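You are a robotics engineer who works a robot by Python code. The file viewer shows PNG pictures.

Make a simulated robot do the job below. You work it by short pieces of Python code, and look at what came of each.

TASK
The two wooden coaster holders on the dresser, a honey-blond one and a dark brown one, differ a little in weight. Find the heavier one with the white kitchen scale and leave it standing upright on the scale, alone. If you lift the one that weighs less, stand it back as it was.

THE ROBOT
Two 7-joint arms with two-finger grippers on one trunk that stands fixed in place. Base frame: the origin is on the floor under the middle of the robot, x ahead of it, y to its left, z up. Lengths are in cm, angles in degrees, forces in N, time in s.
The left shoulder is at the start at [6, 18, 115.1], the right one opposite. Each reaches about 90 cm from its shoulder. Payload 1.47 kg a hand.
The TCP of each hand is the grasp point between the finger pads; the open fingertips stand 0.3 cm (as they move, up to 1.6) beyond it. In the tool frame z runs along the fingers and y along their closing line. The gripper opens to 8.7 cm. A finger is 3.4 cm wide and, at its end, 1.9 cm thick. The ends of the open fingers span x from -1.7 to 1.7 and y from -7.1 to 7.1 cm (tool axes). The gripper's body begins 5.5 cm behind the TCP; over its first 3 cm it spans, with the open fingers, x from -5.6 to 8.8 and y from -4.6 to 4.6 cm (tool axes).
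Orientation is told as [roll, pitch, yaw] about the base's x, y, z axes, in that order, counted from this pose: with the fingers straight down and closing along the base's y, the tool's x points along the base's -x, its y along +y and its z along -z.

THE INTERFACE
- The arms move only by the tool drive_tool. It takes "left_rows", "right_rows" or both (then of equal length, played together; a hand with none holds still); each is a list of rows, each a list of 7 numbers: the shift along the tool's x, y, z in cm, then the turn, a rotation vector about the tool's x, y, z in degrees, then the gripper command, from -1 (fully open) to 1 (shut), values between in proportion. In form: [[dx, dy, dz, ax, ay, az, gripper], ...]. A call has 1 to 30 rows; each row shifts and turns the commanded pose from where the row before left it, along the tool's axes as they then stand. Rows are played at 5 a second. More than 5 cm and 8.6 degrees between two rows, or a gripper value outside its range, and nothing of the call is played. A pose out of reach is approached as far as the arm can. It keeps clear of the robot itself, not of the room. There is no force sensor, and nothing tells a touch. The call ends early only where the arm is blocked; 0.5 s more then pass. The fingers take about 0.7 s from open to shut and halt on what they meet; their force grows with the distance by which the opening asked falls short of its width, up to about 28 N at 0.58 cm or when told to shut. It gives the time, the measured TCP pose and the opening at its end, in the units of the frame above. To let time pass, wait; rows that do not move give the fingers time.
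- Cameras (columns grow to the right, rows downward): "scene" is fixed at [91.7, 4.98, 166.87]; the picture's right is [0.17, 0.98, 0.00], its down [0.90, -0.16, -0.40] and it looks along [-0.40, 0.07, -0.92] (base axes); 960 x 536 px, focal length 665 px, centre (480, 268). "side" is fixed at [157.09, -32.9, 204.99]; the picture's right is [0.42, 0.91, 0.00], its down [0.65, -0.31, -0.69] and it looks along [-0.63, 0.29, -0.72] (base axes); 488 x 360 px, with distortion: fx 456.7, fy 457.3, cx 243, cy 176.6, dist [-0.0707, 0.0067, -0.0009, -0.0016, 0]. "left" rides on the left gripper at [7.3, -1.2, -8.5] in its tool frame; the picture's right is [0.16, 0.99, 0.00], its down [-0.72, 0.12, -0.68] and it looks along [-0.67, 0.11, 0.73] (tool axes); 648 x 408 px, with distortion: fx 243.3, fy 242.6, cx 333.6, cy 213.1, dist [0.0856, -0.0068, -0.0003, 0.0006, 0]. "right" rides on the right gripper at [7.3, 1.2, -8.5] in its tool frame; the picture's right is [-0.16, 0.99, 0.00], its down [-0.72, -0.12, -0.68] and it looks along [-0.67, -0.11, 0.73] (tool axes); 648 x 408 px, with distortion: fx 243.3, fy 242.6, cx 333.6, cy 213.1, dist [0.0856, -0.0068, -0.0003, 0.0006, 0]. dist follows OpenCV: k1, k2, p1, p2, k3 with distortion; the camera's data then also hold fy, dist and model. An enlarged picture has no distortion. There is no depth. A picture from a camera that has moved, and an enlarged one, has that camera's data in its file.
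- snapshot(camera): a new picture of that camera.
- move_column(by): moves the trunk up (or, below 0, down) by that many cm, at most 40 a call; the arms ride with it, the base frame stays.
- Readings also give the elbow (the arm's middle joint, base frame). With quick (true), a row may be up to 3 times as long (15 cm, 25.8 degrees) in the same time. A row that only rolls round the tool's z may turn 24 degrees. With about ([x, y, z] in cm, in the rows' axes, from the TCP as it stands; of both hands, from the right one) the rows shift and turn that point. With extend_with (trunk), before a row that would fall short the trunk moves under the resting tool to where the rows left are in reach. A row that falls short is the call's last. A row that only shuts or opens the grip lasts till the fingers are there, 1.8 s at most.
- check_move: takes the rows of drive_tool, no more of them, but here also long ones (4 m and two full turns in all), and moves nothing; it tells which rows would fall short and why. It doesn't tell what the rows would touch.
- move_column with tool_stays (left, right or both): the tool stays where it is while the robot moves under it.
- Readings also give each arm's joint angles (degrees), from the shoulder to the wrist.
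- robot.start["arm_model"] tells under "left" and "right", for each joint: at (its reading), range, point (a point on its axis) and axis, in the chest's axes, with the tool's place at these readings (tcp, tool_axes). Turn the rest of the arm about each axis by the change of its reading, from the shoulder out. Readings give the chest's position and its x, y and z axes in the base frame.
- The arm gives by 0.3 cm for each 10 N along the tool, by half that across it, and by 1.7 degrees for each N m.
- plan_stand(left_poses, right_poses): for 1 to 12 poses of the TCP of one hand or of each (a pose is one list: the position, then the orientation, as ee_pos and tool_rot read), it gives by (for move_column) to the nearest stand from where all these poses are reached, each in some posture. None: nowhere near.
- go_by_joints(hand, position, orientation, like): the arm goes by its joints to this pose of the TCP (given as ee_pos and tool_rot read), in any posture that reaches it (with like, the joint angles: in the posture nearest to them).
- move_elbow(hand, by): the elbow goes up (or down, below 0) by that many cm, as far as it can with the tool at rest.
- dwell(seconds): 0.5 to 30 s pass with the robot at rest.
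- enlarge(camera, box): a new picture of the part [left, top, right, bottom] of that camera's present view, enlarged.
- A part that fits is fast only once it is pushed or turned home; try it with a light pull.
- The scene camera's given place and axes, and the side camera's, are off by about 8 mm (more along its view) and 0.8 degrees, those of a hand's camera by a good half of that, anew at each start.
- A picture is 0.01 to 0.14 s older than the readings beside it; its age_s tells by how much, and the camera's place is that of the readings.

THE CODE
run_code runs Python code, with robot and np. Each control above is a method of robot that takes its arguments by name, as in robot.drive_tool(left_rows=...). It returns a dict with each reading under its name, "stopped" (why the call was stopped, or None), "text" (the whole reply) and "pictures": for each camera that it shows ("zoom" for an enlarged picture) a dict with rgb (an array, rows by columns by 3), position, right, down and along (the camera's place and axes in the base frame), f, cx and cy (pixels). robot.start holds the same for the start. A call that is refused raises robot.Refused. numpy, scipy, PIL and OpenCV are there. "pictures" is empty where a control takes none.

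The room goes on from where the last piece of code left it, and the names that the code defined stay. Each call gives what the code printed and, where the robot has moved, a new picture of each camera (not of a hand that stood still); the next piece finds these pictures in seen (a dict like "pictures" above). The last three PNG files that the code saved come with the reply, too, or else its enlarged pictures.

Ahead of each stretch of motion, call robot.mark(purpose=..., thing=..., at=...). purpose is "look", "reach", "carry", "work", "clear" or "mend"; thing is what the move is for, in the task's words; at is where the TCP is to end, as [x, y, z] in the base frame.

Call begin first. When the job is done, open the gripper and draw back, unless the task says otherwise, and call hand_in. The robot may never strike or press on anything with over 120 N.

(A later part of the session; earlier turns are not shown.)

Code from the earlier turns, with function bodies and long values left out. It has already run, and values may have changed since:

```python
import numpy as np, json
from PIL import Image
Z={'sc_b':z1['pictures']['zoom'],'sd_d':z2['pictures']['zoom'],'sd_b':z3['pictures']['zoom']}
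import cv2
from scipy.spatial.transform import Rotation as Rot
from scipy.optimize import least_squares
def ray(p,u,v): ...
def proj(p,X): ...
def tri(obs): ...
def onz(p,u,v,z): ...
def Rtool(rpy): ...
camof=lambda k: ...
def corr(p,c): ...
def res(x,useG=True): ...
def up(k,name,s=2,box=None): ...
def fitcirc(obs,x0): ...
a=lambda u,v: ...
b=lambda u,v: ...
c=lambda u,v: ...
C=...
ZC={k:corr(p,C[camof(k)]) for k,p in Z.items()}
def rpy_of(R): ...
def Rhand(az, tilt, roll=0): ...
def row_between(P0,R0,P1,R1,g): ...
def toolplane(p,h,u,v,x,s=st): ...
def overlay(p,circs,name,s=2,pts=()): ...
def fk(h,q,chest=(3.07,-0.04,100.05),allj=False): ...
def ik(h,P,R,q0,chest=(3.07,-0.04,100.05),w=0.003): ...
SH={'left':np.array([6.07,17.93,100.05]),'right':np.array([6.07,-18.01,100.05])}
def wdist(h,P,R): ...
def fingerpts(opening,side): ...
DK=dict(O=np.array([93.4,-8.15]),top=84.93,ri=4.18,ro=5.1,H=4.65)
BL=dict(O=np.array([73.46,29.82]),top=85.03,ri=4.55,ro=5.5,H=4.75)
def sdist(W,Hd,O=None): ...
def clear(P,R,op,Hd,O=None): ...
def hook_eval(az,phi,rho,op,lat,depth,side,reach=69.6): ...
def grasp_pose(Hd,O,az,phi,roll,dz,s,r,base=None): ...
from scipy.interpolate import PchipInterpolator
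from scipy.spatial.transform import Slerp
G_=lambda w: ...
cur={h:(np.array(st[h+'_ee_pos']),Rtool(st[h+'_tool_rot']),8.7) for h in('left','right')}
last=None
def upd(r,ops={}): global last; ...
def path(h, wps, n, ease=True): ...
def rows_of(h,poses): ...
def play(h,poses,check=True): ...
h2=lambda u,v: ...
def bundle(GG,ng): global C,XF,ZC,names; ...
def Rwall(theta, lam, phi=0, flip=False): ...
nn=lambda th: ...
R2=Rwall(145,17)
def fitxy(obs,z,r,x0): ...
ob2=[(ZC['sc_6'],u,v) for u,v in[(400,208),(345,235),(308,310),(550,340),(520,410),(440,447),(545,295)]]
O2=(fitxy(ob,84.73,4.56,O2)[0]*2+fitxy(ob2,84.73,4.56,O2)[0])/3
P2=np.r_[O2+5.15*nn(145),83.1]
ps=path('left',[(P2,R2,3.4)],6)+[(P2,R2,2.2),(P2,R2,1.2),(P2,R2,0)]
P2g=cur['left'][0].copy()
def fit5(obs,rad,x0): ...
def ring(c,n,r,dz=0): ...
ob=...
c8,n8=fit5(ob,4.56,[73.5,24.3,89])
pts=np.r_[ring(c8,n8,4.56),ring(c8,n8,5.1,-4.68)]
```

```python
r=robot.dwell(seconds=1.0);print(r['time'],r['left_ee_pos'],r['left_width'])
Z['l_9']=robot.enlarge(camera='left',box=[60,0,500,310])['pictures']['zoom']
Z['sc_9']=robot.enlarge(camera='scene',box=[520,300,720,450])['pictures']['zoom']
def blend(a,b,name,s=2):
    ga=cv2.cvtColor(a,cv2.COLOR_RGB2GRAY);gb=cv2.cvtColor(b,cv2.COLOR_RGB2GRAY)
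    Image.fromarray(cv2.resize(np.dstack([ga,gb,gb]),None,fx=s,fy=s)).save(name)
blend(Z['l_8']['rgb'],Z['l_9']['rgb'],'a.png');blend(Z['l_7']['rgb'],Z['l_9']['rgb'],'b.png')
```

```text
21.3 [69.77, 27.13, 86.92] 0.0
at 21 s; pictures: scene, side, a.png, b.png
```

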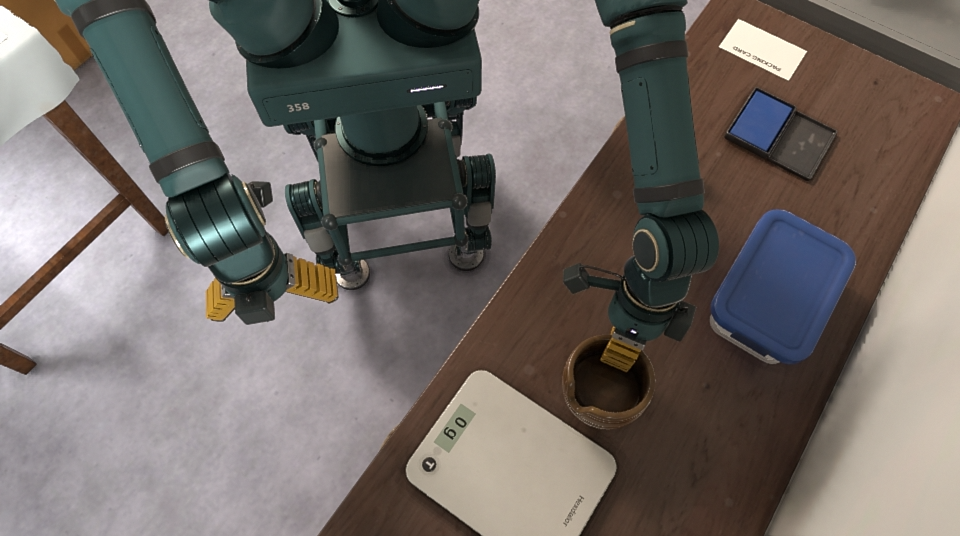

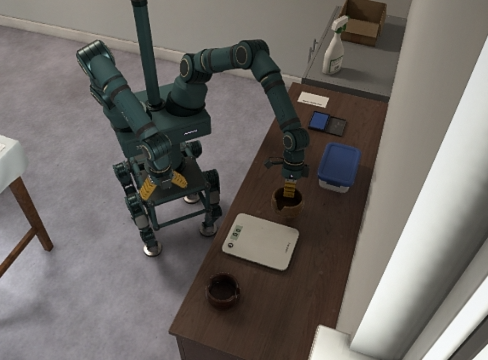

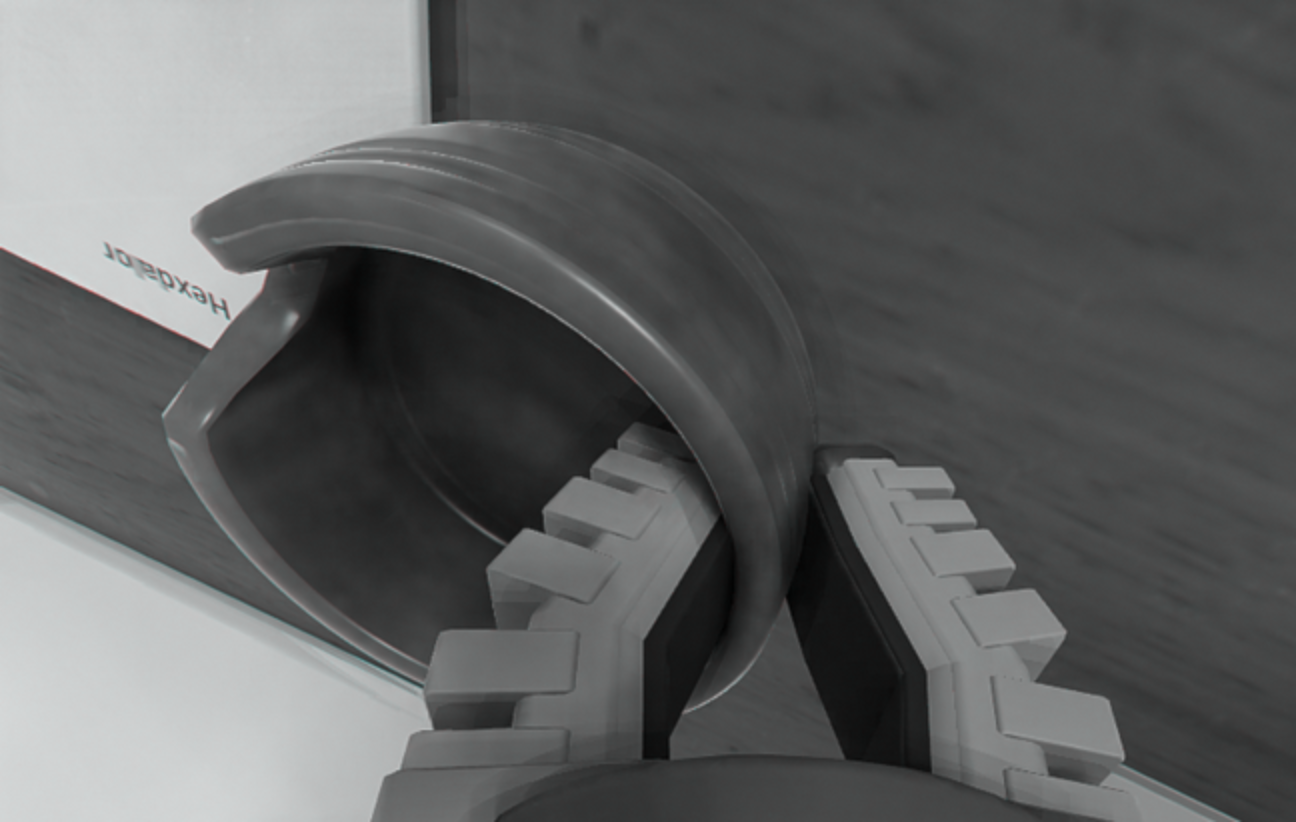

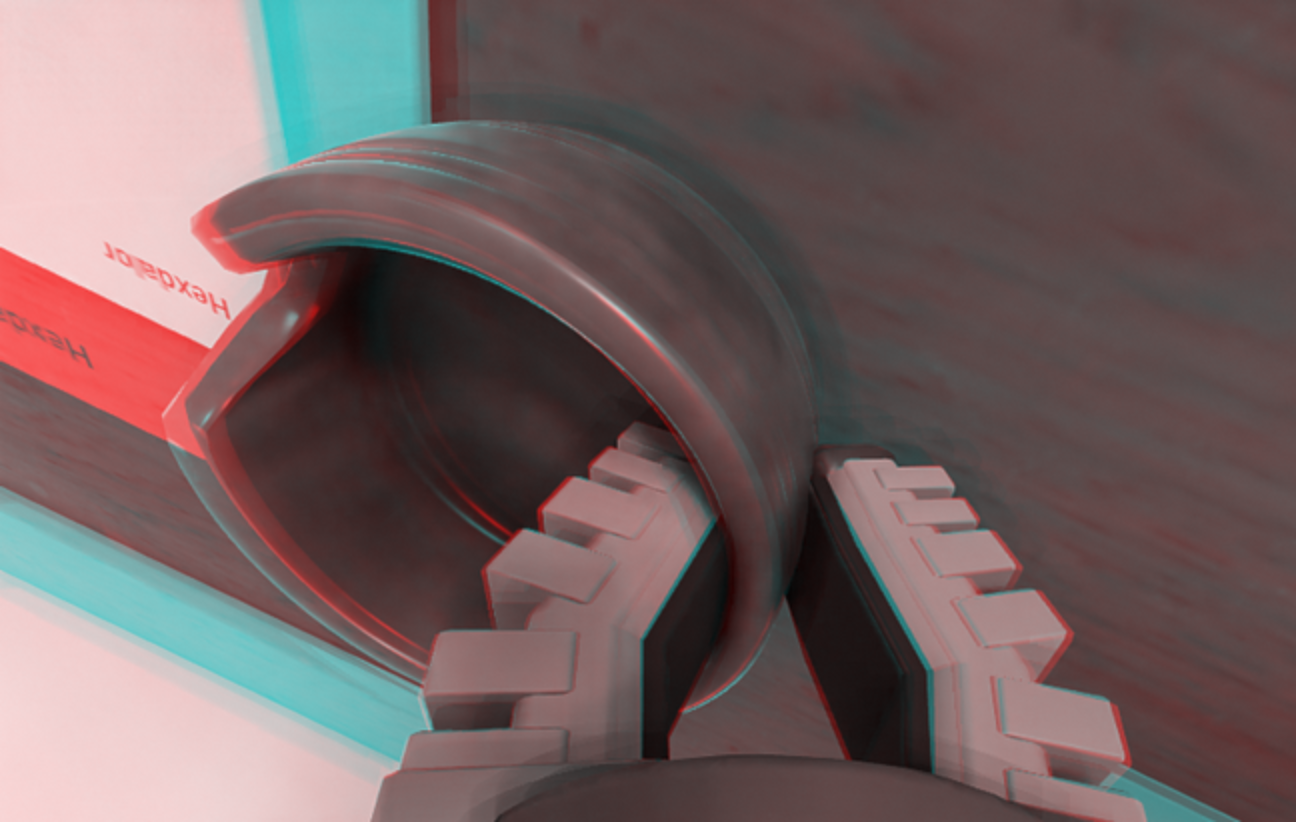

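```python
cur['left']=(P2g+[0,0,4.0],R2,0)
def play(h,poses,check=True):
    rows=rows_of(h,poses)
    if check:
        c=robot.check_move(**{h+'_rows':rows})
        if 'every row is in reach' not in c['text']: print('CHECK',c['text']);return None
    global last
    r=robot.drive_tool(**{h+'_rows':rows});last=r
    Pm,Rm_=np.array(r[h+'_ee_pos']),Rtool(r[h+'_tool_rot'])
    cur[h]=(np.array(poses[-1][0]),poses[-1][1],poses[-1][2]) if r['stopped'] is None else (Pm,Rm_,poses[-1][2])
    print('t',r['time'],'stopped',r['stopped'],r[h+'_ee_pos'],r[h+'_tool_rot'],'w',r[h+'_width'],r[h+'_joint angles'],'err',(Pm-poses[-1][0]).round(2),Rot.from_matrix(Rm_@poses[-1][1].T).as_rotvec(degrees=True).round(1),'chest',r.get('chest position'))
    return r
OS=np.array([82.0,11.4])
R3=Rwall(155,11.5);P3=np.r_[OS+5.1*nn(155),84.85];print(P3,wdist('left',P3,R3))
robot.mark(purpose='carry',thing='honey-blond coaster holder',at=[float(x) for x in P3.round(1)])
Rm=Slerp([0,1],Rot.from_matrix([R2,R3]))([0.5]).as_matrix()[0]
mid=(cur['left'][0]+P3)/2;mid[2]=88.2
r=play('left',path('left',[(mid,Rm,0),(P3+[-0.3,0.5,2.4],R3,0),(P3+[0,0,0.7],R3,0)],16))
Z['l_10']=robot.enlarge(camera='left',box=[60,0,500,310])['pictures']['zoom']
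Z['sd_10']=robot.enlarge(camera='side',box=[215,190,315,275])['pictures']['zoom']
Z['sc_10']=robot.enlarge(camera='scene',box=[400,380,640,536])['pictures']['zoom']
```

```text
[77.37783029 13.55535313 84.85      ] 68.09756536506946
t 25.0 stopped None [77.36, 13.53, 85.33] [-11.5, 0.3, 64.7] w 0.0 [-7.7, 67.8, -12.5, 41.8, -4.4, 61.4, 68.6] err [-0.02 -0.03 -0.22] [-0.3  0.1 -0.3] chest [3.04, 0.04, 100.09]
at 25 s; pictures: scene, left, side, 168_zoom.png, 169_zoom.png, 170_zoom.png
```

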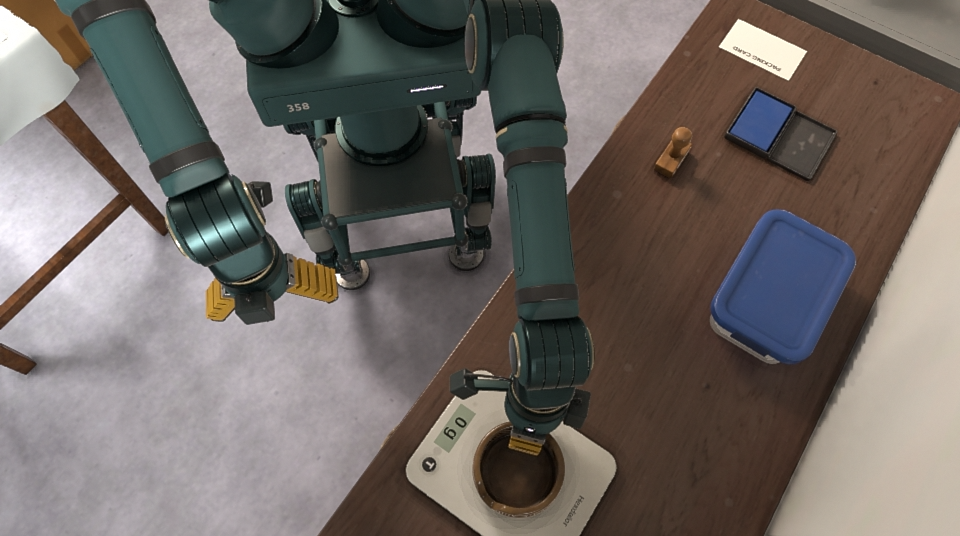

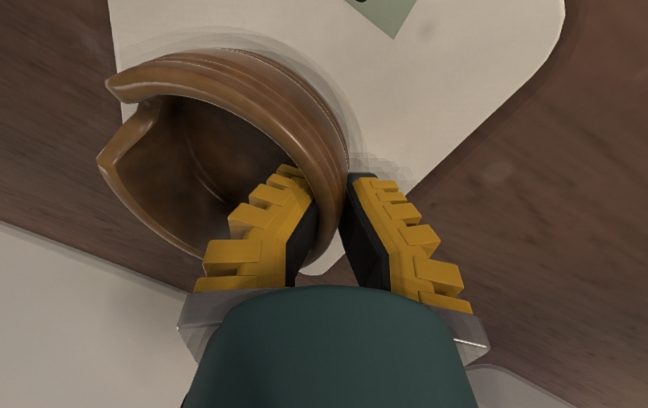

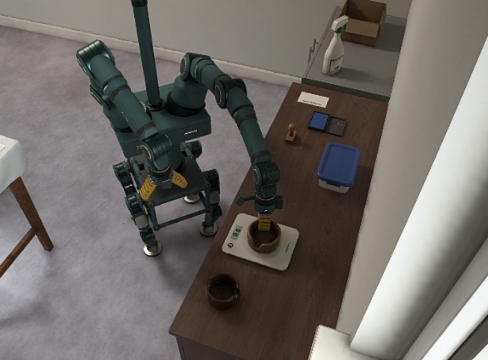

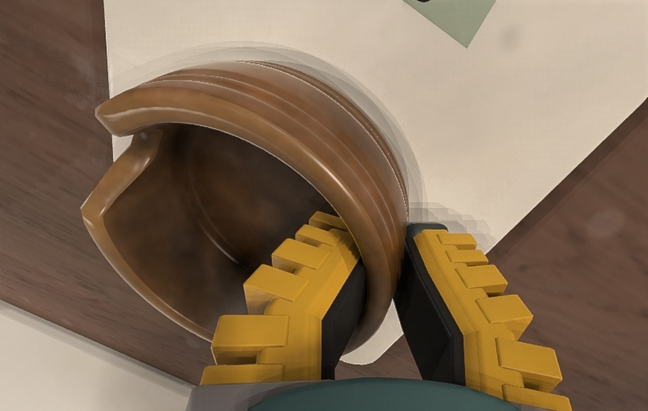

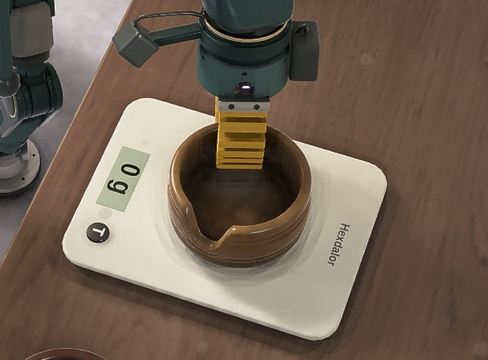

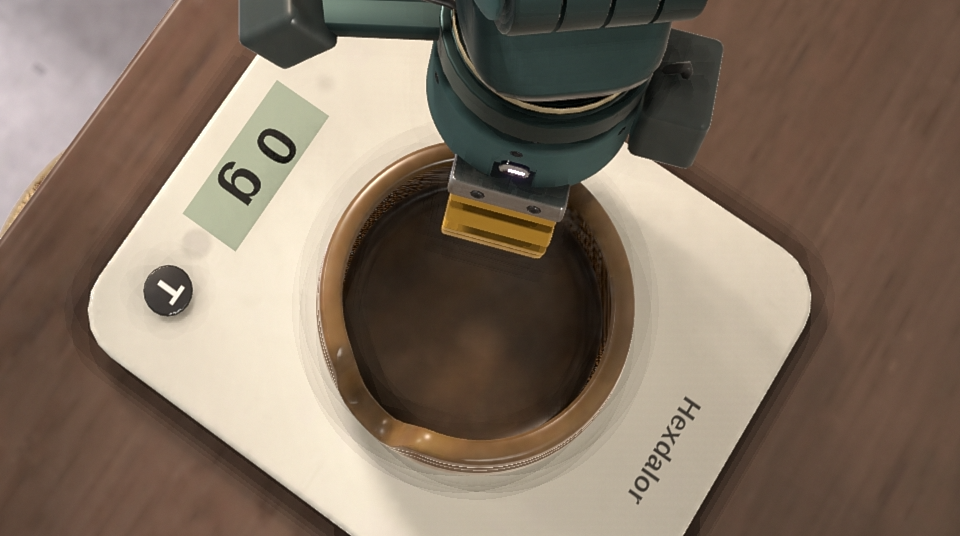

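```python
P3d=P3+[0,0,0.15]
robot.mark(purpose='carry',thing='honey-blond coaster holder',at=[float(x) for x in P3d.round(1)])
r=play('left',path('left',[(P3d,R3,0)],3))
robot.mark(purpose='clear',thing='honey-blond coaster holder',at=[float(x) for x in P3d.round(1)])
r=play('left',[(P3d,R3,1.2),(P3d,R3,2.4),(P3d,R3,3.6)])
def show_display():
    z=robot.enlarge(camera='scene',box=[410,385,530,475])['pictures']['zoom']
    return z
z=show_display()
r=robot.dwell(seconds=1.0);z=show_display()
Z['l_11']=robot.enlarge(camera='left',box=[60,0,500,310])['pictures']['zoom']
```

```text
t 25.8 stopped None [77.26, 13.64, 85.0] [-11.6, 0.2, 64.7] w 0.1 [-7.6, 67.8, -12.5, 42.5, -4.4, 60.6, 68.5] err [-0.12  0.08  0.  ] [-0.2 -0.  -0.3] chest [3.01, 0.04, 100.09]
t 27.3 stopped None [77.26, 13.77, 84.87] [-11.5, 0.2, 64.7] w 3.72 [-7.6, 67.8, -12.5, 42.6, -4.4, 60.5, 68.5] err [-0.12  0.21 -0.13] [-0.2  0.1 -0.3] chest [3.03, 0.04, 100.09]
at 28 s; pictures: scene, left, side, 176_zoom.png, 178_zoom.png, 179_zoom.png
```

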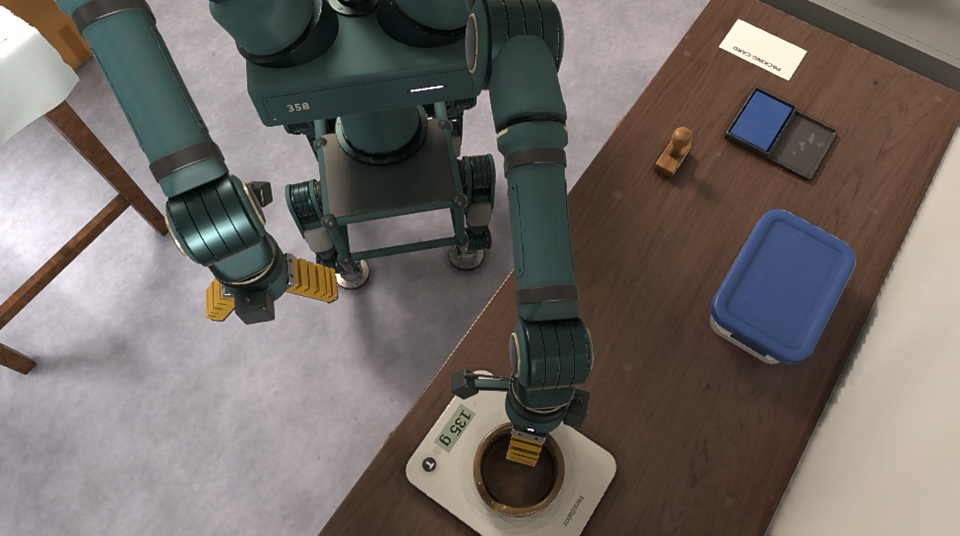

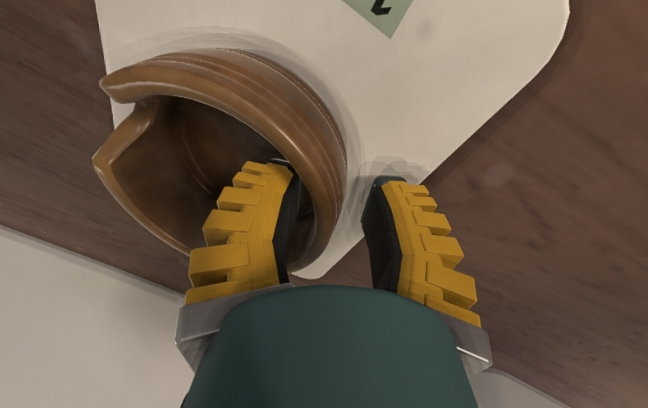

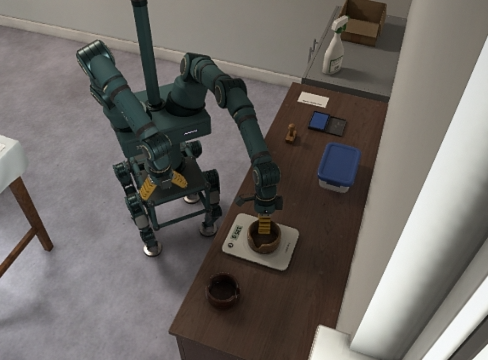

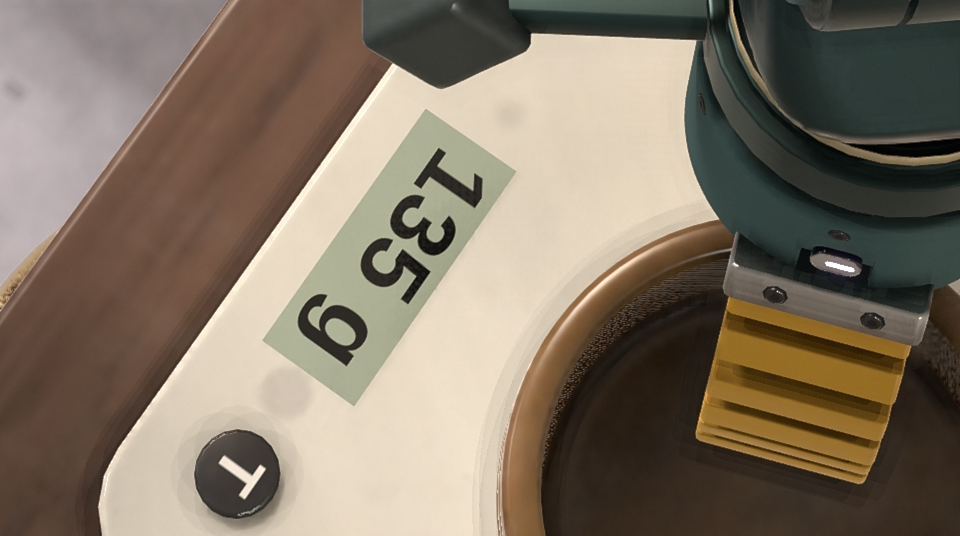

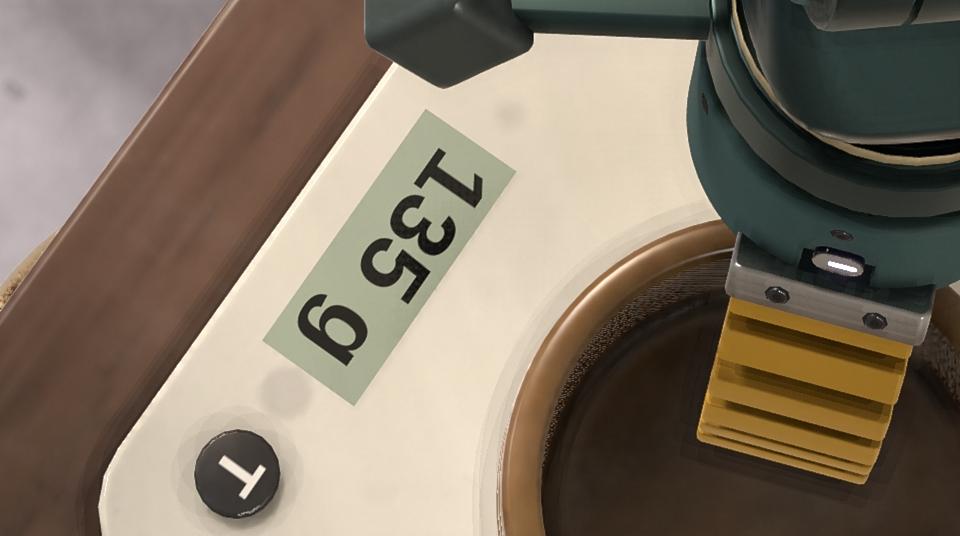

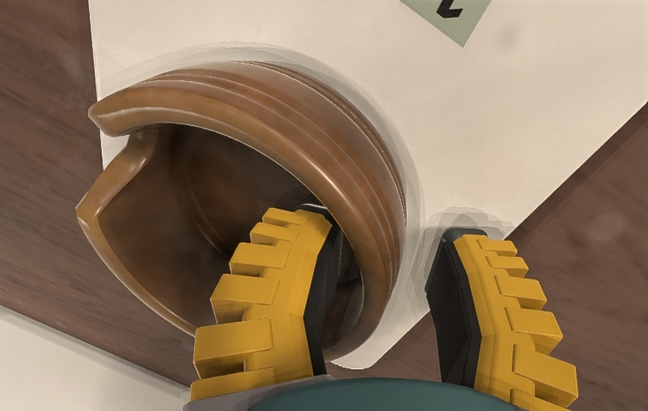

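```python
s11=dict(last)
for k in Z: ZC[k]=corr(Z[k],C[camof(k)])
print('w3.7 back R',[toolplane(ZC['l_11'],'left',u,v,1.7,s11)[1:].tolist() for u,v in[(470,380),(476,335),(466,270),(455,240),(447,231),(485,231),(514,243),(528,258),(545,285),(562,325)]])
print('w3.7 back L',[toolplane(ZC['l_11'],'left',u,v,1.7,s11)[1:].tolist() for u,v in[(311,378),(305,318),(320,255),(331,225),(334,213),(303,207),(266,210),(252,230),(230,262),(212,297)]])
for h in SH: SH[h]=np.array(last['chest position'])+[3,17.97 if h=='left' else -17.97,0]
POLY={0.3:[(1.6,-5),(1.8,-3.7),(1.2,-1.5),(0.7,0.35),(0.5,1.05),(1.7,1.4),(2.75,1.0),(3.4,-1.2),(4.1,-3.5),(4.1,-4.8)],
      4.41:[(1.8,-4.9),(2.3,-3.55),(2.45,-1.1),(2.33,0.45),(2.35,1.3),(3.6,1.4),(4.65,0.8),(4.75,-1.6),(4.6,-4.0),(4.2,-5.4)],
      8.7:[(2.15,-5.1),(3.0,-3.9),(4.4,-2.0),(5.5,-0.4),(5.9,0.2),(6.9,-0.2),(7.46,-1.35),(6.3,-3.2),(5.0,-5.2),(4.2,-6.2)]}
from functools import lru_cache
@lru_cache(None)
def fpoly(w):
    ks=sorted(POLY);A=np.array([POLY[k] for k in ks]);return PchipInterpolator(ks,A)(max(w,0.3))
@lru_cache(None)
def fingerpts(w,side):
    pl=fpoly(w);q=[]
    for a_,b_ in zip(pl,pl[1:]):
        n=max(2,int(np.linalg.norm(b_-a_)/0.25));q+=list(a_+(b_-a_)*np.arange(n)[:,None]/n)
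    q=np.array(q);ztip=q[:,1].max();pts=[]
    for y,z in q:
        hw=1.7-0.25*np.clip((z-ztip+0.5)/0.5,0,1)**2
        pts+=[(x,side*y,z) for x in np.linspace(-hw,hw,9)]
    return np.array(pts)
print(fpoly(3.72).round(2).tolist())
ob=[a(*q) for q in[(370,119),(260,145),(500,160),(575,250),(585,315),(370,510),(200,445),(150,350),(490,475)]]+[b(*q) for q in[(420,278),(300,288),(540,305),(140,450),(200,545),(350,585)]]+[c(*q) for q in[(250,268),(400,303),(500,355),(110,350),(250,480),(450,520)]]
fd=fitcirc(ob,[95,-10,85,4.5]);print(fd[0])
DK.update(O=fd[0][:2],top=84.7);TAB=80.05
u_=DK['O']-SH['right'][:2];print('dist',np.linalg.norm(u_));u_/=np.linalg.norm(u_);v_=np.array([-u_[1],u_[0]])
from scipy.optimize import minimize
def hookscore(x,depth,reach=69.5,verbose=False,phi_fix=None):
    th,lam,phi,w,dx,dy=x
    if phi_fix is not None: phi=phi_fix
    w=round(float(np.clip(w,0.5,8.7)),2)
    R=Rwall(th,lam,phi);fi=fingerpts(w,-1)@R.T;fo=fingerpts(w,1)@R.T
    lo=fi[np.argmin(fi[:,2])]
    P=np.r_[DK['O']+[dx,dy],DK['top']-depth-lo[2]]
    Wi,Wo=fi+P,fo+P
    ci=sdist(Wi,DK).min();co=sdist(Wo,DK).min();ct=min(Wo[:,2].min(),Wi[:,2].min())-TAB;rr=reach-wdist('right',P,R)
    ins=DK['ri']-np.linalg.norm((lo+P)[:2]-DK['O'])
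    if verbose: return dict(th=round(th),lam=round(lam),phi=round(phi),w=w,P=P.round(2),ci=round(ci,2),co=round(co,2),ct=round(ct,2),rr=round(rr,2))
    return -min(ci,co,ct-0.15,ins,rr*2+0.4)
from scipy.optimize import differential_evolution
for depth in(0.7,1.1):
  for pf in(0,15,30,45):
    s=differential_evolution(hookscore,[(100,180),(10,55),(0,0.01),(1.5,7),(-7,0),(-1,6)],args=(depth,69.5,False,pf),seed=1,maxiter=60,popsize=12,tol=1e-3,polish=False)
    print(depth,round(-s.fun,2),hookscore(s.x,depth,verbose=True,phi_fix=pf))
```

```text
w3.7 back R [[1.85, -4.67], [2.26, -3.31], [2.43, -0.69], [2.29, 0.9], [2.06, 1.4], [3.59, 1.75], [4.6, 1.22], [4.9, 0.41], [5.06, -0.93], [4.99, -2.6]]
w3.7 back L [[-1.79, -4.98], [-2.22, -3.35], [-2.23, -0.86], [-2.1, 0.78], [-2.1, 1.54], [-3.21, 1.65], [-4.36, 1.14], [-4.48, -0.06], [-4.61, -1.65], [-4.59, -3.0]]
[[1.76, -4.9], [2.21, -3.55], [2.2, -1.11], [1.98, 0.45], [1.96, 1.3], [3.21, 1.4], [4.28, 0.86], [4.51, -1.5], [4.53, -3.89], [4.2, -5.29]]
[93.49 -8.14 84.79  4.19]
dist 88.00622534798319
0.7 0.19 {'th': 180, 'lam': 45, 'phi': 0, 'w': 3.02, 'P': array([88.42, -8.14, 83.8 ]), 'ci': np.float64(0.19), 'co': np.float64(0.19), 'ct': np.float64(0.34), 'rr': np.float64(-0.1)}
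0.7 0.33 {'th': 178, 'lam': 43, 'phi': 15, 'w': 3.1, 'P': array([88.39, -7.05, 84.23]), 'ci': np.float64(0.33), 'co': np.float64(0.33), 'ct': np.float64(0.48), 'rr': np.float64(-0.03)}
0.7 0.56 {'th': 170, 'lam': 43, 'phi': 30, 'w': 3.32, 'P': array([88.98, -5.2 , 84.57]), 'ci': np.float64(0.56), 'co': np.float64(0.56), 'ct': np.float64(0.71), 'rr': np.float64(0.08)}
0.7 0.84 {'th': 162, 'lam': 42, 'phi': 45, 'w': 3.99, 'P': array([90.03, -4.47, 84.77]), 'ci': np.float64(0.84), 'co': np.float64(0.84), 'ct': np.float64(0.99), 'rr': np.float64(0.22)}
1.1 0.02 {'th': 180, 'lam': 45, 'phi': 0, 'w': 2.65, 'P': array([88.47, -8.14, 83.53]), 'ci': np.float64(0.02), 'co': np.float64(0.02), 'ct': np.float64(0.18), 'rr': np.float64(-0.19)}
1.1 0.13 {'th': 177, 'lam': 43, 'phi': 15, 'w': 2.77, 'P': array([88.5 , -7.03, 83.94]), 'ci': np.float64(0.13), 'co': np.float64(0.13), 'ct': np.float64(0.28), 'rr': np.float64(-0.13)}
1.1 0.33 {'th': 170, 'lam': 42, 'phi': 30, 'w': 3.09, 'P': array([89.  , -5.48, 84.26]), 'ci': np.float64(0.33), 'co': np.float64(0.34), 'ct': np.float64(0.48), 'rr': np.float64(-0.04)}
1.1 0.58 {'th': 165, 'lam': 44, 'phi': 45, 'w': 3.47, 'P': array([90.17, -4.3 , 84.46]), 'ci': np.float64(0.58), 'co': np.float64(0.59), 'ct': np.float64(0.73), 'rr': np.float64(0.09)}
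at 28 s; pictures: none, as the robot has not moved
```

```python
R4=Rwall(164,12);P4=np.r_[BL['O']+5.1*nn(164),83.15]
robot.mark(purpose='reach',thing='honey-blond coaster holder',at=[float(x) for x in P3d.round(1)])
P3g=P3d+[0.1,-0.15,0]
r=play('left',[(P3g,R3,2.2),(P3g,R3,1.2),(P3g,R3,0)])
robot.mark(purpose='carry',thing='honey-blond coaster holder',at=[float(x) for x in (P4+[0,0,2.5]).round(1)])
r=play('left',path('left',[(P3g+[-0.3,0.4,3.0],R3,0)],5))
Z['l_12']=robot.enlarge(camera='left',box=[60,0,500,310])['pictures']['zoom']
blend(Z['l_10']['rgb'],Z['l_12']['rgb'],'a.png',1)
```

```text
t 29.5 stopped None [77.38, 13.53, 85.03] [-11.4, -0.1, 64.7] w 0.19 [-7.8, 68.2, -12.7, 41.7, -4.5, 61.1, 68.7] err [-0.1   0.12  0.03] [ 0.1  0.  -0.3] chest [3.01, 0.04, 100.09]
t 31.0 stopped None [77.22, 13.69, 87.85] [-11.3, -0.1, 64.7] w 0.0 [-8.4, 65.7, -12.8, 42.0, -4.5, 63.4, 68.7] err [ 0.04 -0.12 -0.15] [ 0.2  0.1 -0.3] chest [3.05, 0.04, 100.09]
at 31 s; pictures: scene, left, side, a.png
```

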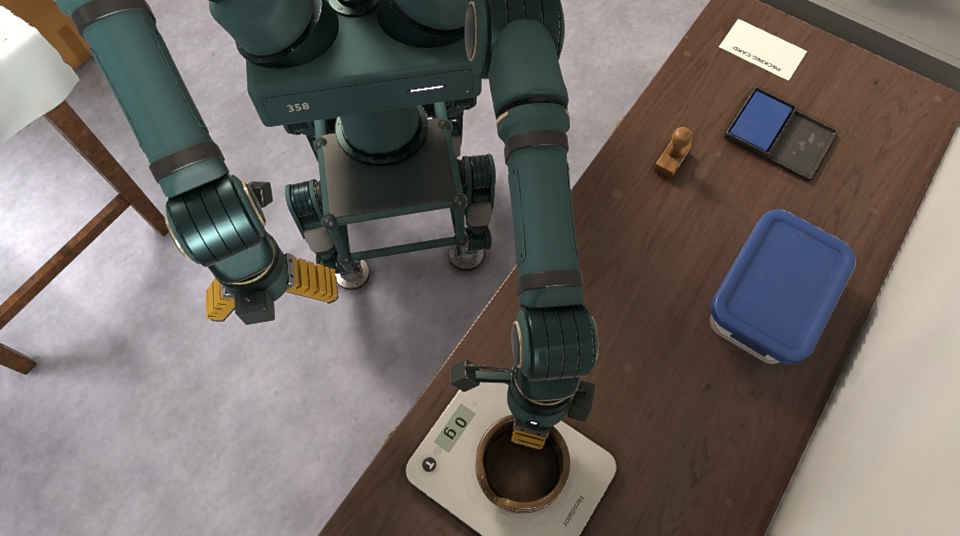

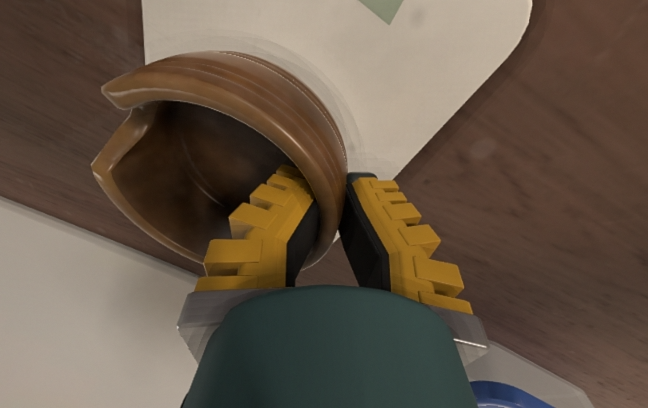

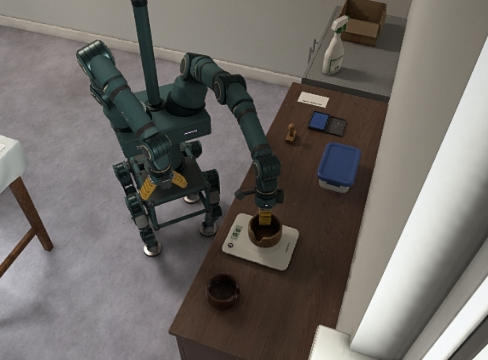

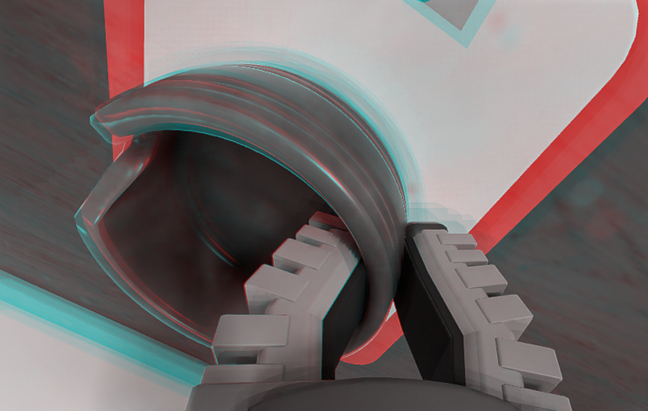

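```python
R4=Rwall(164,10.5);P4=np.r_[BL['O']+5.05*nn(164),83.15]
robot.mark(purpose='carry',thing='honey-blond coaster holder',at=[float(x) for x in (P4+[0,0,3.0]).round(1)])
mid=(cur['left'][0]+P4)/2;mid[2]=88.0
Rm=Slerp([0,1],Rot.from_matrix([R3,R4]))([0.5]).as_matrix()[0]
r=play('left',path('left',[(mid,Rm,0),(P4+[0,0,3.0],R4,0)],14))
Z['sc_13']=robot.enlarge(camera='scene',box=[570,310,730,440])['pictures']['zoom']
Z['l_13']=robot.enlarge(camera='left',box=[60,0,500,310])['pictures']['zoom']
s13=dict(last)
```

```text
t 34.1 stopped None [68.67, 31.42, 86.08] [-10.5, 0.0, 73.9] w 0.0 [2.2, 47.7, -16.0, 71.5, -3.6, 48.3, 62.5] err [ 0.07  0.1  -0.07] [ 0.   0.  -0.1] chest [3.04, 0.04, 100.09]
at 34 s; pictures: scene, left, side, 189_zoom.png, 190_zoom.png
```

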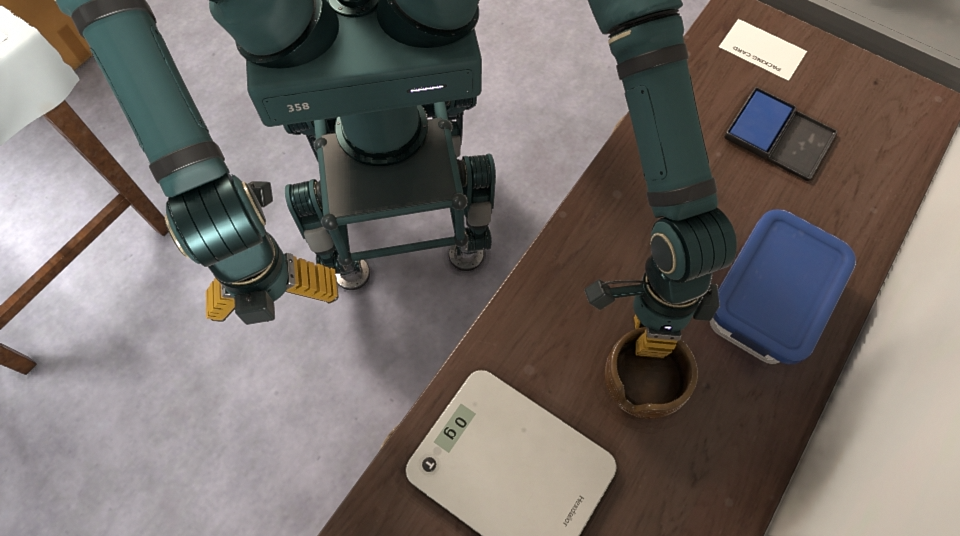

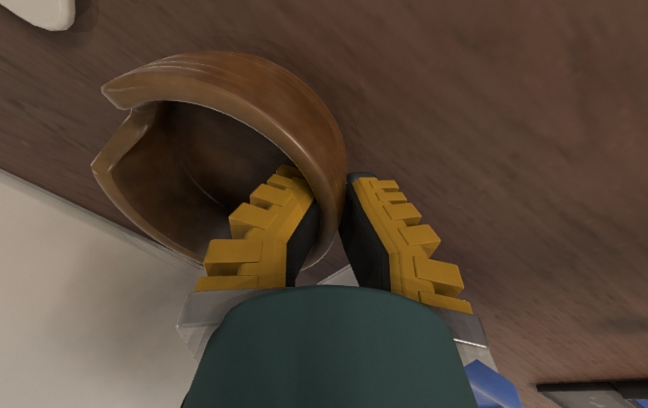

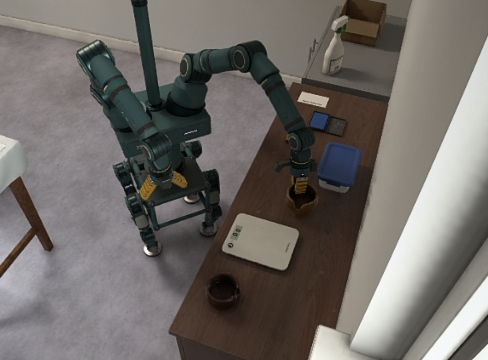

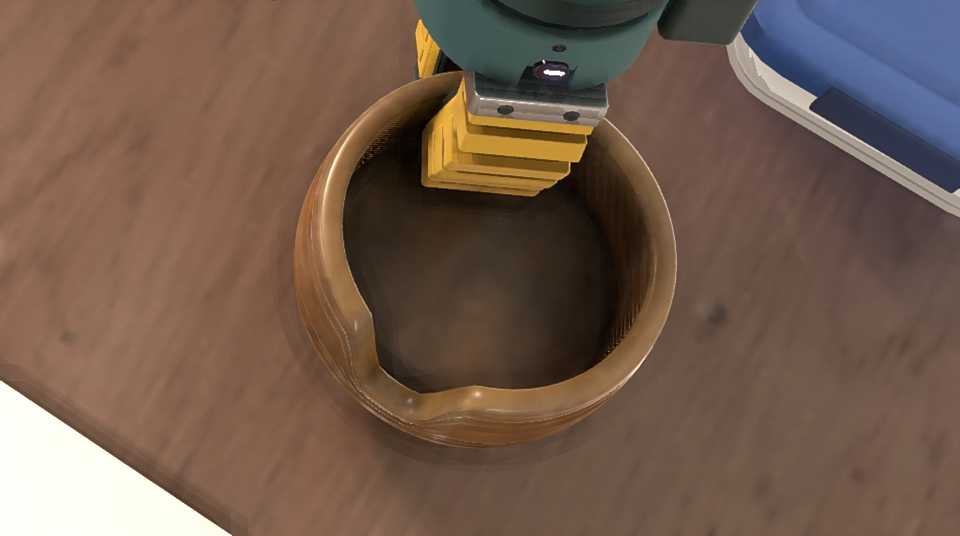

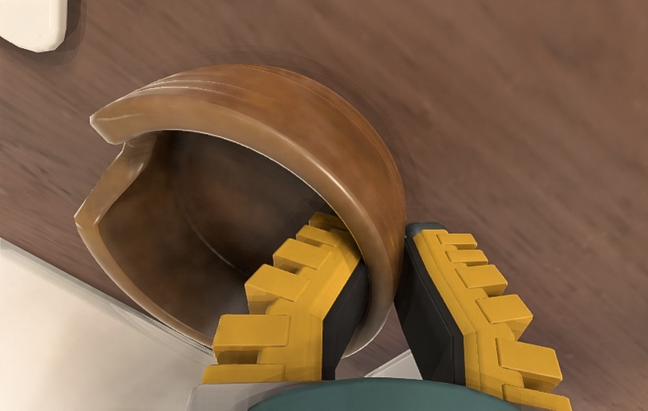

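```python
cur['right']=(np.array(last['right_ee_pos']),Rtool(last['right_tool_rot']),8.7);print(cur['right'][0])
CH=tuple(last['chest position'])
s=differential_evolution(hookscore,[(155,175),(25,50),(0,0.01),(2.5,5),(-7,0),(-1,6)],args=(1.15,69.3,False,40),seed=2,maxiter=100,popsize=14,tol=1e-3,polish=False)
hk=hookscore(s.x,1.15,reach=69.3,verbose=True,phi_fix=40);print(hk,s.x.round(2))
body=np.array([(x,y,z) for x in(-5.6,-3) for y in(-1.6,1.6) for z in(-8.5,-5.5)]+[(x,y,z) for x in(-2,2) for y in(-4.6,4.6) for z in(-6.5,-5.5)]+[(3.6*np.cos(t),3.6*np.sin(t),-5.5) for t in np.arange(0,6.28,.5)]+[(x,y,z) for x in(6,8.8) for y in(-0.5,2.9) for z in(-10,-7)])
def report(P,R,w,O,q0=None):
    w=round(float(w),2);Wi=fingerpts(w,1)@R.T+P;Wo=fingerpts(w,-1)@R.T+P;B=body@R.T+P
    i=np.argmin(sdist(Wi,DK,O));ang=np.degrees(np.arctan2(*(Wi[i,:2]-O)[::-1]))%360
    s_=f"P{P.round(2)} w{w} in {sdist(Wi,DK,O).min():.2f}@{ang:.0f} depth {DK['top']-Wi[:,2].min():.2f} out {sdist(Wo,DK,O).min():.2f} tab {Wo[:,2].min()-TAB:.2f} body {B[:,2].min():.1f} reach {wdist('right',P,R):.1f}"
    if q0 is not None:
        q,e=ik('right',P,R,q0,CH);print(s_,q.round(0),round(e,2));return q
    print(s_)
Rh=Rwall(s.x[0],s.x[1],40,True);Ph=hk['P'];wh=hk['w']
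print(Rh.round(2),rpy_of(Rh).round(1))
q=np.array(last['right_joint angles'])
q=report(Ph,Rh,wh,DK['O'],np.array([-7,77,-5,37,5,21,100.]))
for d in([0,0,1],[0,0,1.5],[-0.4,0,1],[-0.6,0,1.5],[-1,0,2.5],[-1.5,0,3.5]): report(Ph+d,Rh,wh,DK['O'])
On=np.array([86.0,-6.5]);Rn=Rwall(175,22,0,True);Pn=np.r_[On+4.7*nn(175),82.95]
q=report(Pn,Rn,3.3,On,q)
```

```text
[ 59.01 -13.65  94.52]
{'th': 167, 'lam': 44, 'phi': 40, 'w': 3.19, 'P': array([89.7 , -4.58, 84.37]), 'ci': np.float64(0.45), 'co': np.float64(0.45), 'ct': np.float64(0.6), 'rr': np.float64(0.03)} [ 1.6686e+02  4.3880e+01  1.0000e-02  3.1900e+00 -3.7900e+00  3.5600e+00]
[[ 0.17  0.6   0.78]
 [ 0.75 -0.6   0.29]
 [ 0.64  0.53 -0.55]] [  43.9   40.  -103.1]
P[89.7  -4.58 84.37] w3.19 in 0.45@169 depth 1.15 out 0.45 tab 0.60 body 83.0 reach 69.3 [ -5.  80.  -3.  33.  11.  15. 107.] 0.0
P[89.7  -4.58 85.37] w3.19 in 1.09@159 depth 0.15 out 0.45 tab 1.60 body 84.0 reach 69.2
P[89.7  -4.58 85.87] w3.19 in 1.37@153 depth -0.35 out 0.45 tab 2.10 body 84.5 reach 69.2
P[89.3  -4.58 85.37] w3.19 in 0.79@159 depth 0.15 out 0.75 tab 1.60 body 84.0 reach 68.8
P[89.1  -4.58 85.87] w3.19 in 0.95@154 depth -0.35 out 0.90 tab 2.10 body 84.5 reach 68.6
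P[88.7  -4.58 86.87] w3.19 in 1.50@150 depth -1.35 out 1.22 tab 3.10 body 85.5 reach 68.1
P[88.2  -4.58 87.87] w3.19 in 2.36@153 depth -2.35 out 1.72 tab 4.10 body 86.5 reach 67.6
P[81.32 -6.09 82.95] w3.3 in 0.55@147 depth 2.30 out 0.72 tab 0.48 body 86.3 reach 69.2 [-16.  78. -21.  33.  -6.  52. 108.] 0.0
at 34 s; pictures: none, as the robot has not moved
```

```python
robot.mark(purpose='reach',thing='dark brown coaster holder',at=[float(x) for x in Ph.round(1)])
Rm=Slerp([0,1],Rot.from_matrix([cur['right'][1],Rh]))([0.88]).as_matrix()[0]
ps=path('right',[([84.0,-5.8,90.6],Rm,3.5),(Ph+[-1.2,0,3.0],Rh,3.1)],22)
r=play('right',ps)
if r:
    s14=dict(last)
    Z['r_14']=robot.enlarge(camera='right',box=[170,20,570,320])['pictures']['zoom']
    Z['sd_14']=robot.enlarge(camera='side',box=[175,240,265,320])['pictures']['zoom']
    for k in Z: ZC[k]=corr(Z[k],C[camof(k)])
    O=DK['O'];dc=[(*O,84.7,4.19),(*O,84.6,4.95),(*O,80.1,4.8)]
    overlay(ZC['r_14'],dc,'a.png',2);overlay(ZC['sd_14'],dc,'b.png',2)
```

```text
t 39.1 stopped None [88.34, -4.42, 87.26] [44.2, 39.9, -102.7] w 3.24 [-10.7, 73.6, -14.3, 43.8, 38.8, 13.4, 89.1] err [-0.16  0.16 -0.11] [-0.2 -0.2  0.2] chest [3.03, 0.04, 100.09]
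at 39 s; pictures: scene, right, side, a.png, b.png
```

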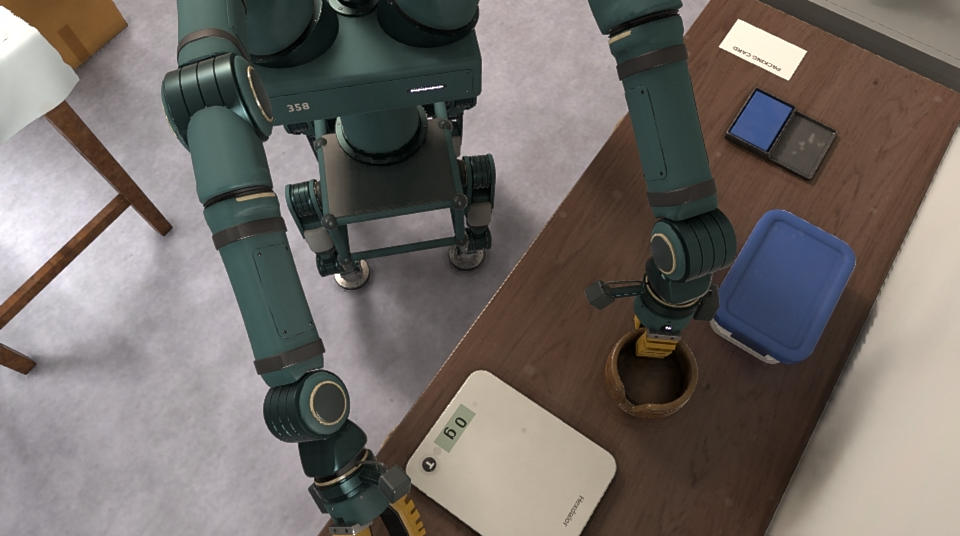

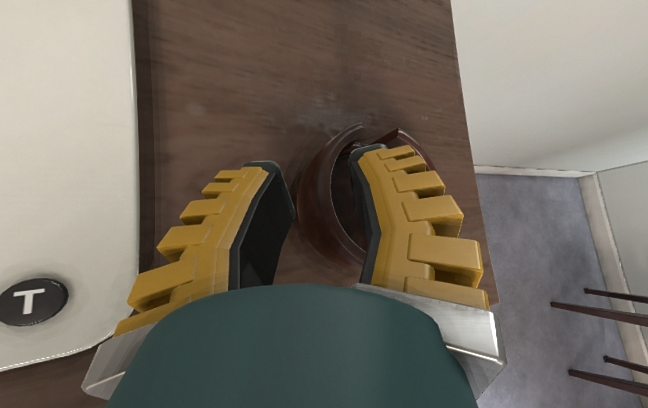

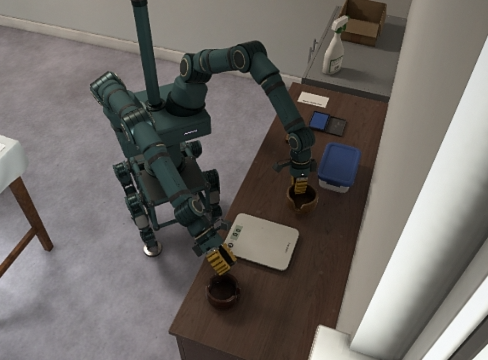

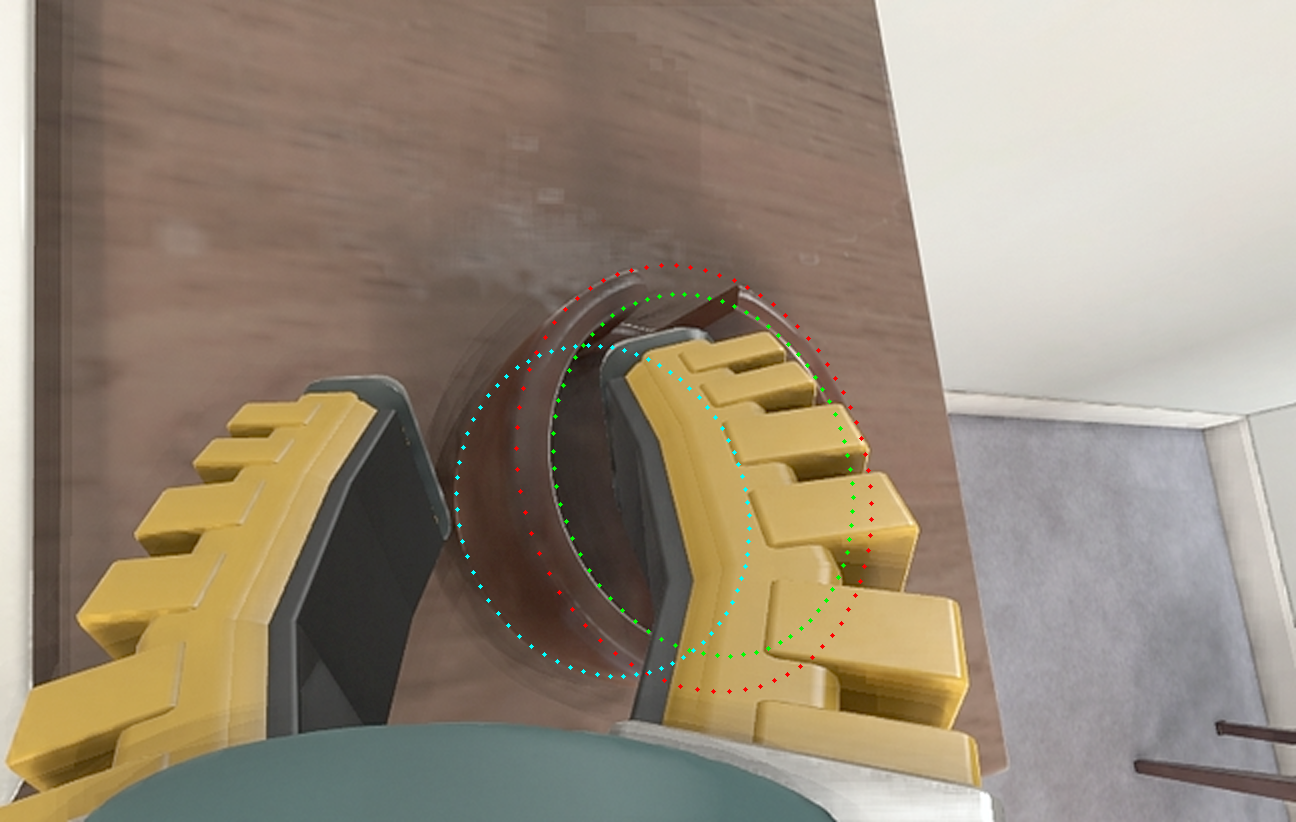

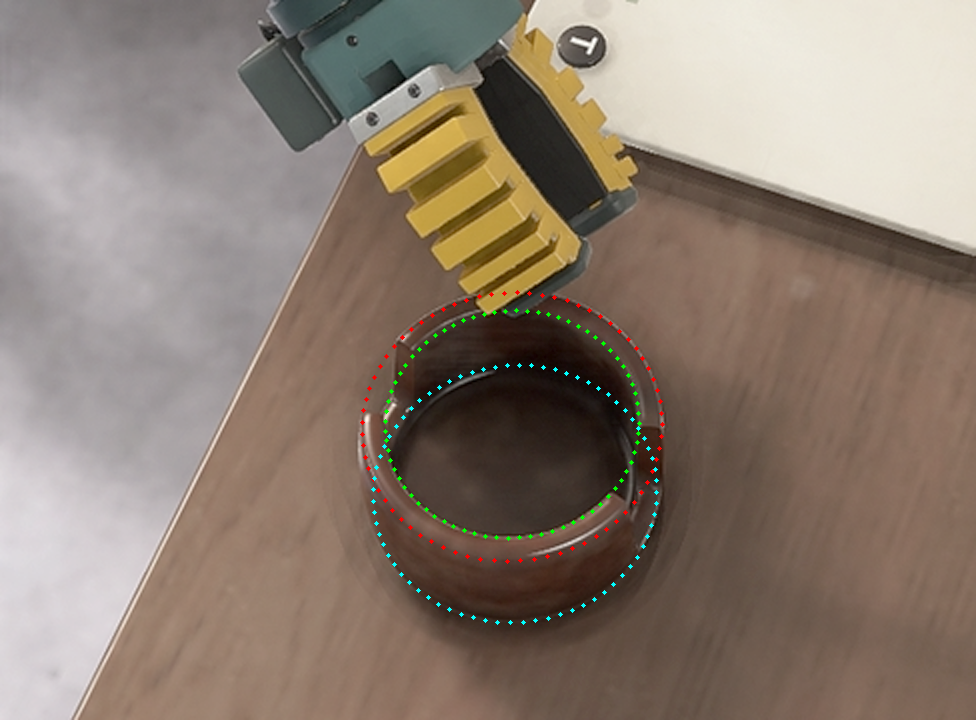

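```python
def fover(h,s_,w):
    P=np.array(s_[h+'_ee_pos']);R=Rtool(s_[h+'_tool_rot'])
    pts=np.r_[fingerpts(round(w,2),1),fingerpts(round(w,2),-1)];pts=pts[np.abs(pts[:,0])>1.4];pts=pts[np.abs(np.abs(pts[:,0])-1.57)<0.14]
    return pts@R.T+P
pts=fover('right',s14,3.24)
overlay(ZC['r_14'],[],'a.png',2,pts);overlay(ZC['sd_14'],[],'b.png',2,pts)
# draw-in path: the inner finger stays against the inner wall while the hand rights itself
def drawpose(t,O0,O1):
    O=O0+(O1-O0)*t;k=np.clip((t-0.15)/0.85,0,1)
    th=166.9+(175-166.9)*k;lam=43.9+(22-43.9)*k;phi=40*(1-k);w=round(3.2+0.1*k,2);depth=1.2+(2.25-1.2)*k
    R=Rwall(th,lam,phi,True);fi=fingerpts(w,1)@R.T;z=DK['top']-depth-fi[:,2].min()
    n=nn(th);tg=nn(th+90);sub=fi[fi[:,2]+z<DK['top']];cen=((sub[:,:2]@tg).max()+(sub[:,:2]@tg).min())/2
    lo,hi=1.5,7
    for i in range(20):
        m=(lo+hi)/2;P=np.r_[O+n*m-tg*cen,z];W=fi+P;W=W[W[:,2]<DK['top']]
        if np.linalg.norm(W[:,:2]-O,axis=1).max()<DK['ri']: lo=m
        else: hi=m
    return P,R,w,O
for t in np.linspace(0,1,9): report(*drawpose(t,DK['O'],On))
```

```text
P[88.92 -5.72 84.32] w3.2 in -0.00@182 depth 1.20 out 0.42 tab 0.54 body 82.9 reach 68.4
P[87.98 -5.52 84.32] w3.2 in -0.00@182 depth 1.20 out 0.42 tab 0.54 body 82.9 reach 67.5
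P[86.93 -5.62 84.15] w3.21 in 0.00@186 depth 1.32 out 0.43 tab 0.40 body 83.4 reach 67.2
P[85.89 -5.9  83.96] w3.23 in 0.00@192 depth 1.48 out 0.46 tab 0.29 body 84.1 reach 67.2
P[84.87 -6.12 83.77] w3.24 in 0.00@196 depth 1.63 out 0.56 tab 0.25 body 84.7 reach 67.4
P[83.8  -6.1  83.58] w3.26 in 0.00@197 depth 1.79 out 0.79 tab 0.26 body 85.1 reach 67.6
P[82.73 -6.08 83.39] w3.27 in 0.00@198 depth 1.94 out 1.01 tab 0.33 body 85.6 reach 67.8
P[81.74 -6.06 83.2 ] w3.29 in 0.00@199 depth 2.10 out 1.15 tab 0.45 body 86.0 reach 68.3
P[80.65 -6.03 83.  ] w3.3 in -0.00@151 depth 2.25 out 1.39 tab 0.54 body 86.4 reach 68.6
at 39 s; pictures: a.png, b.png
```

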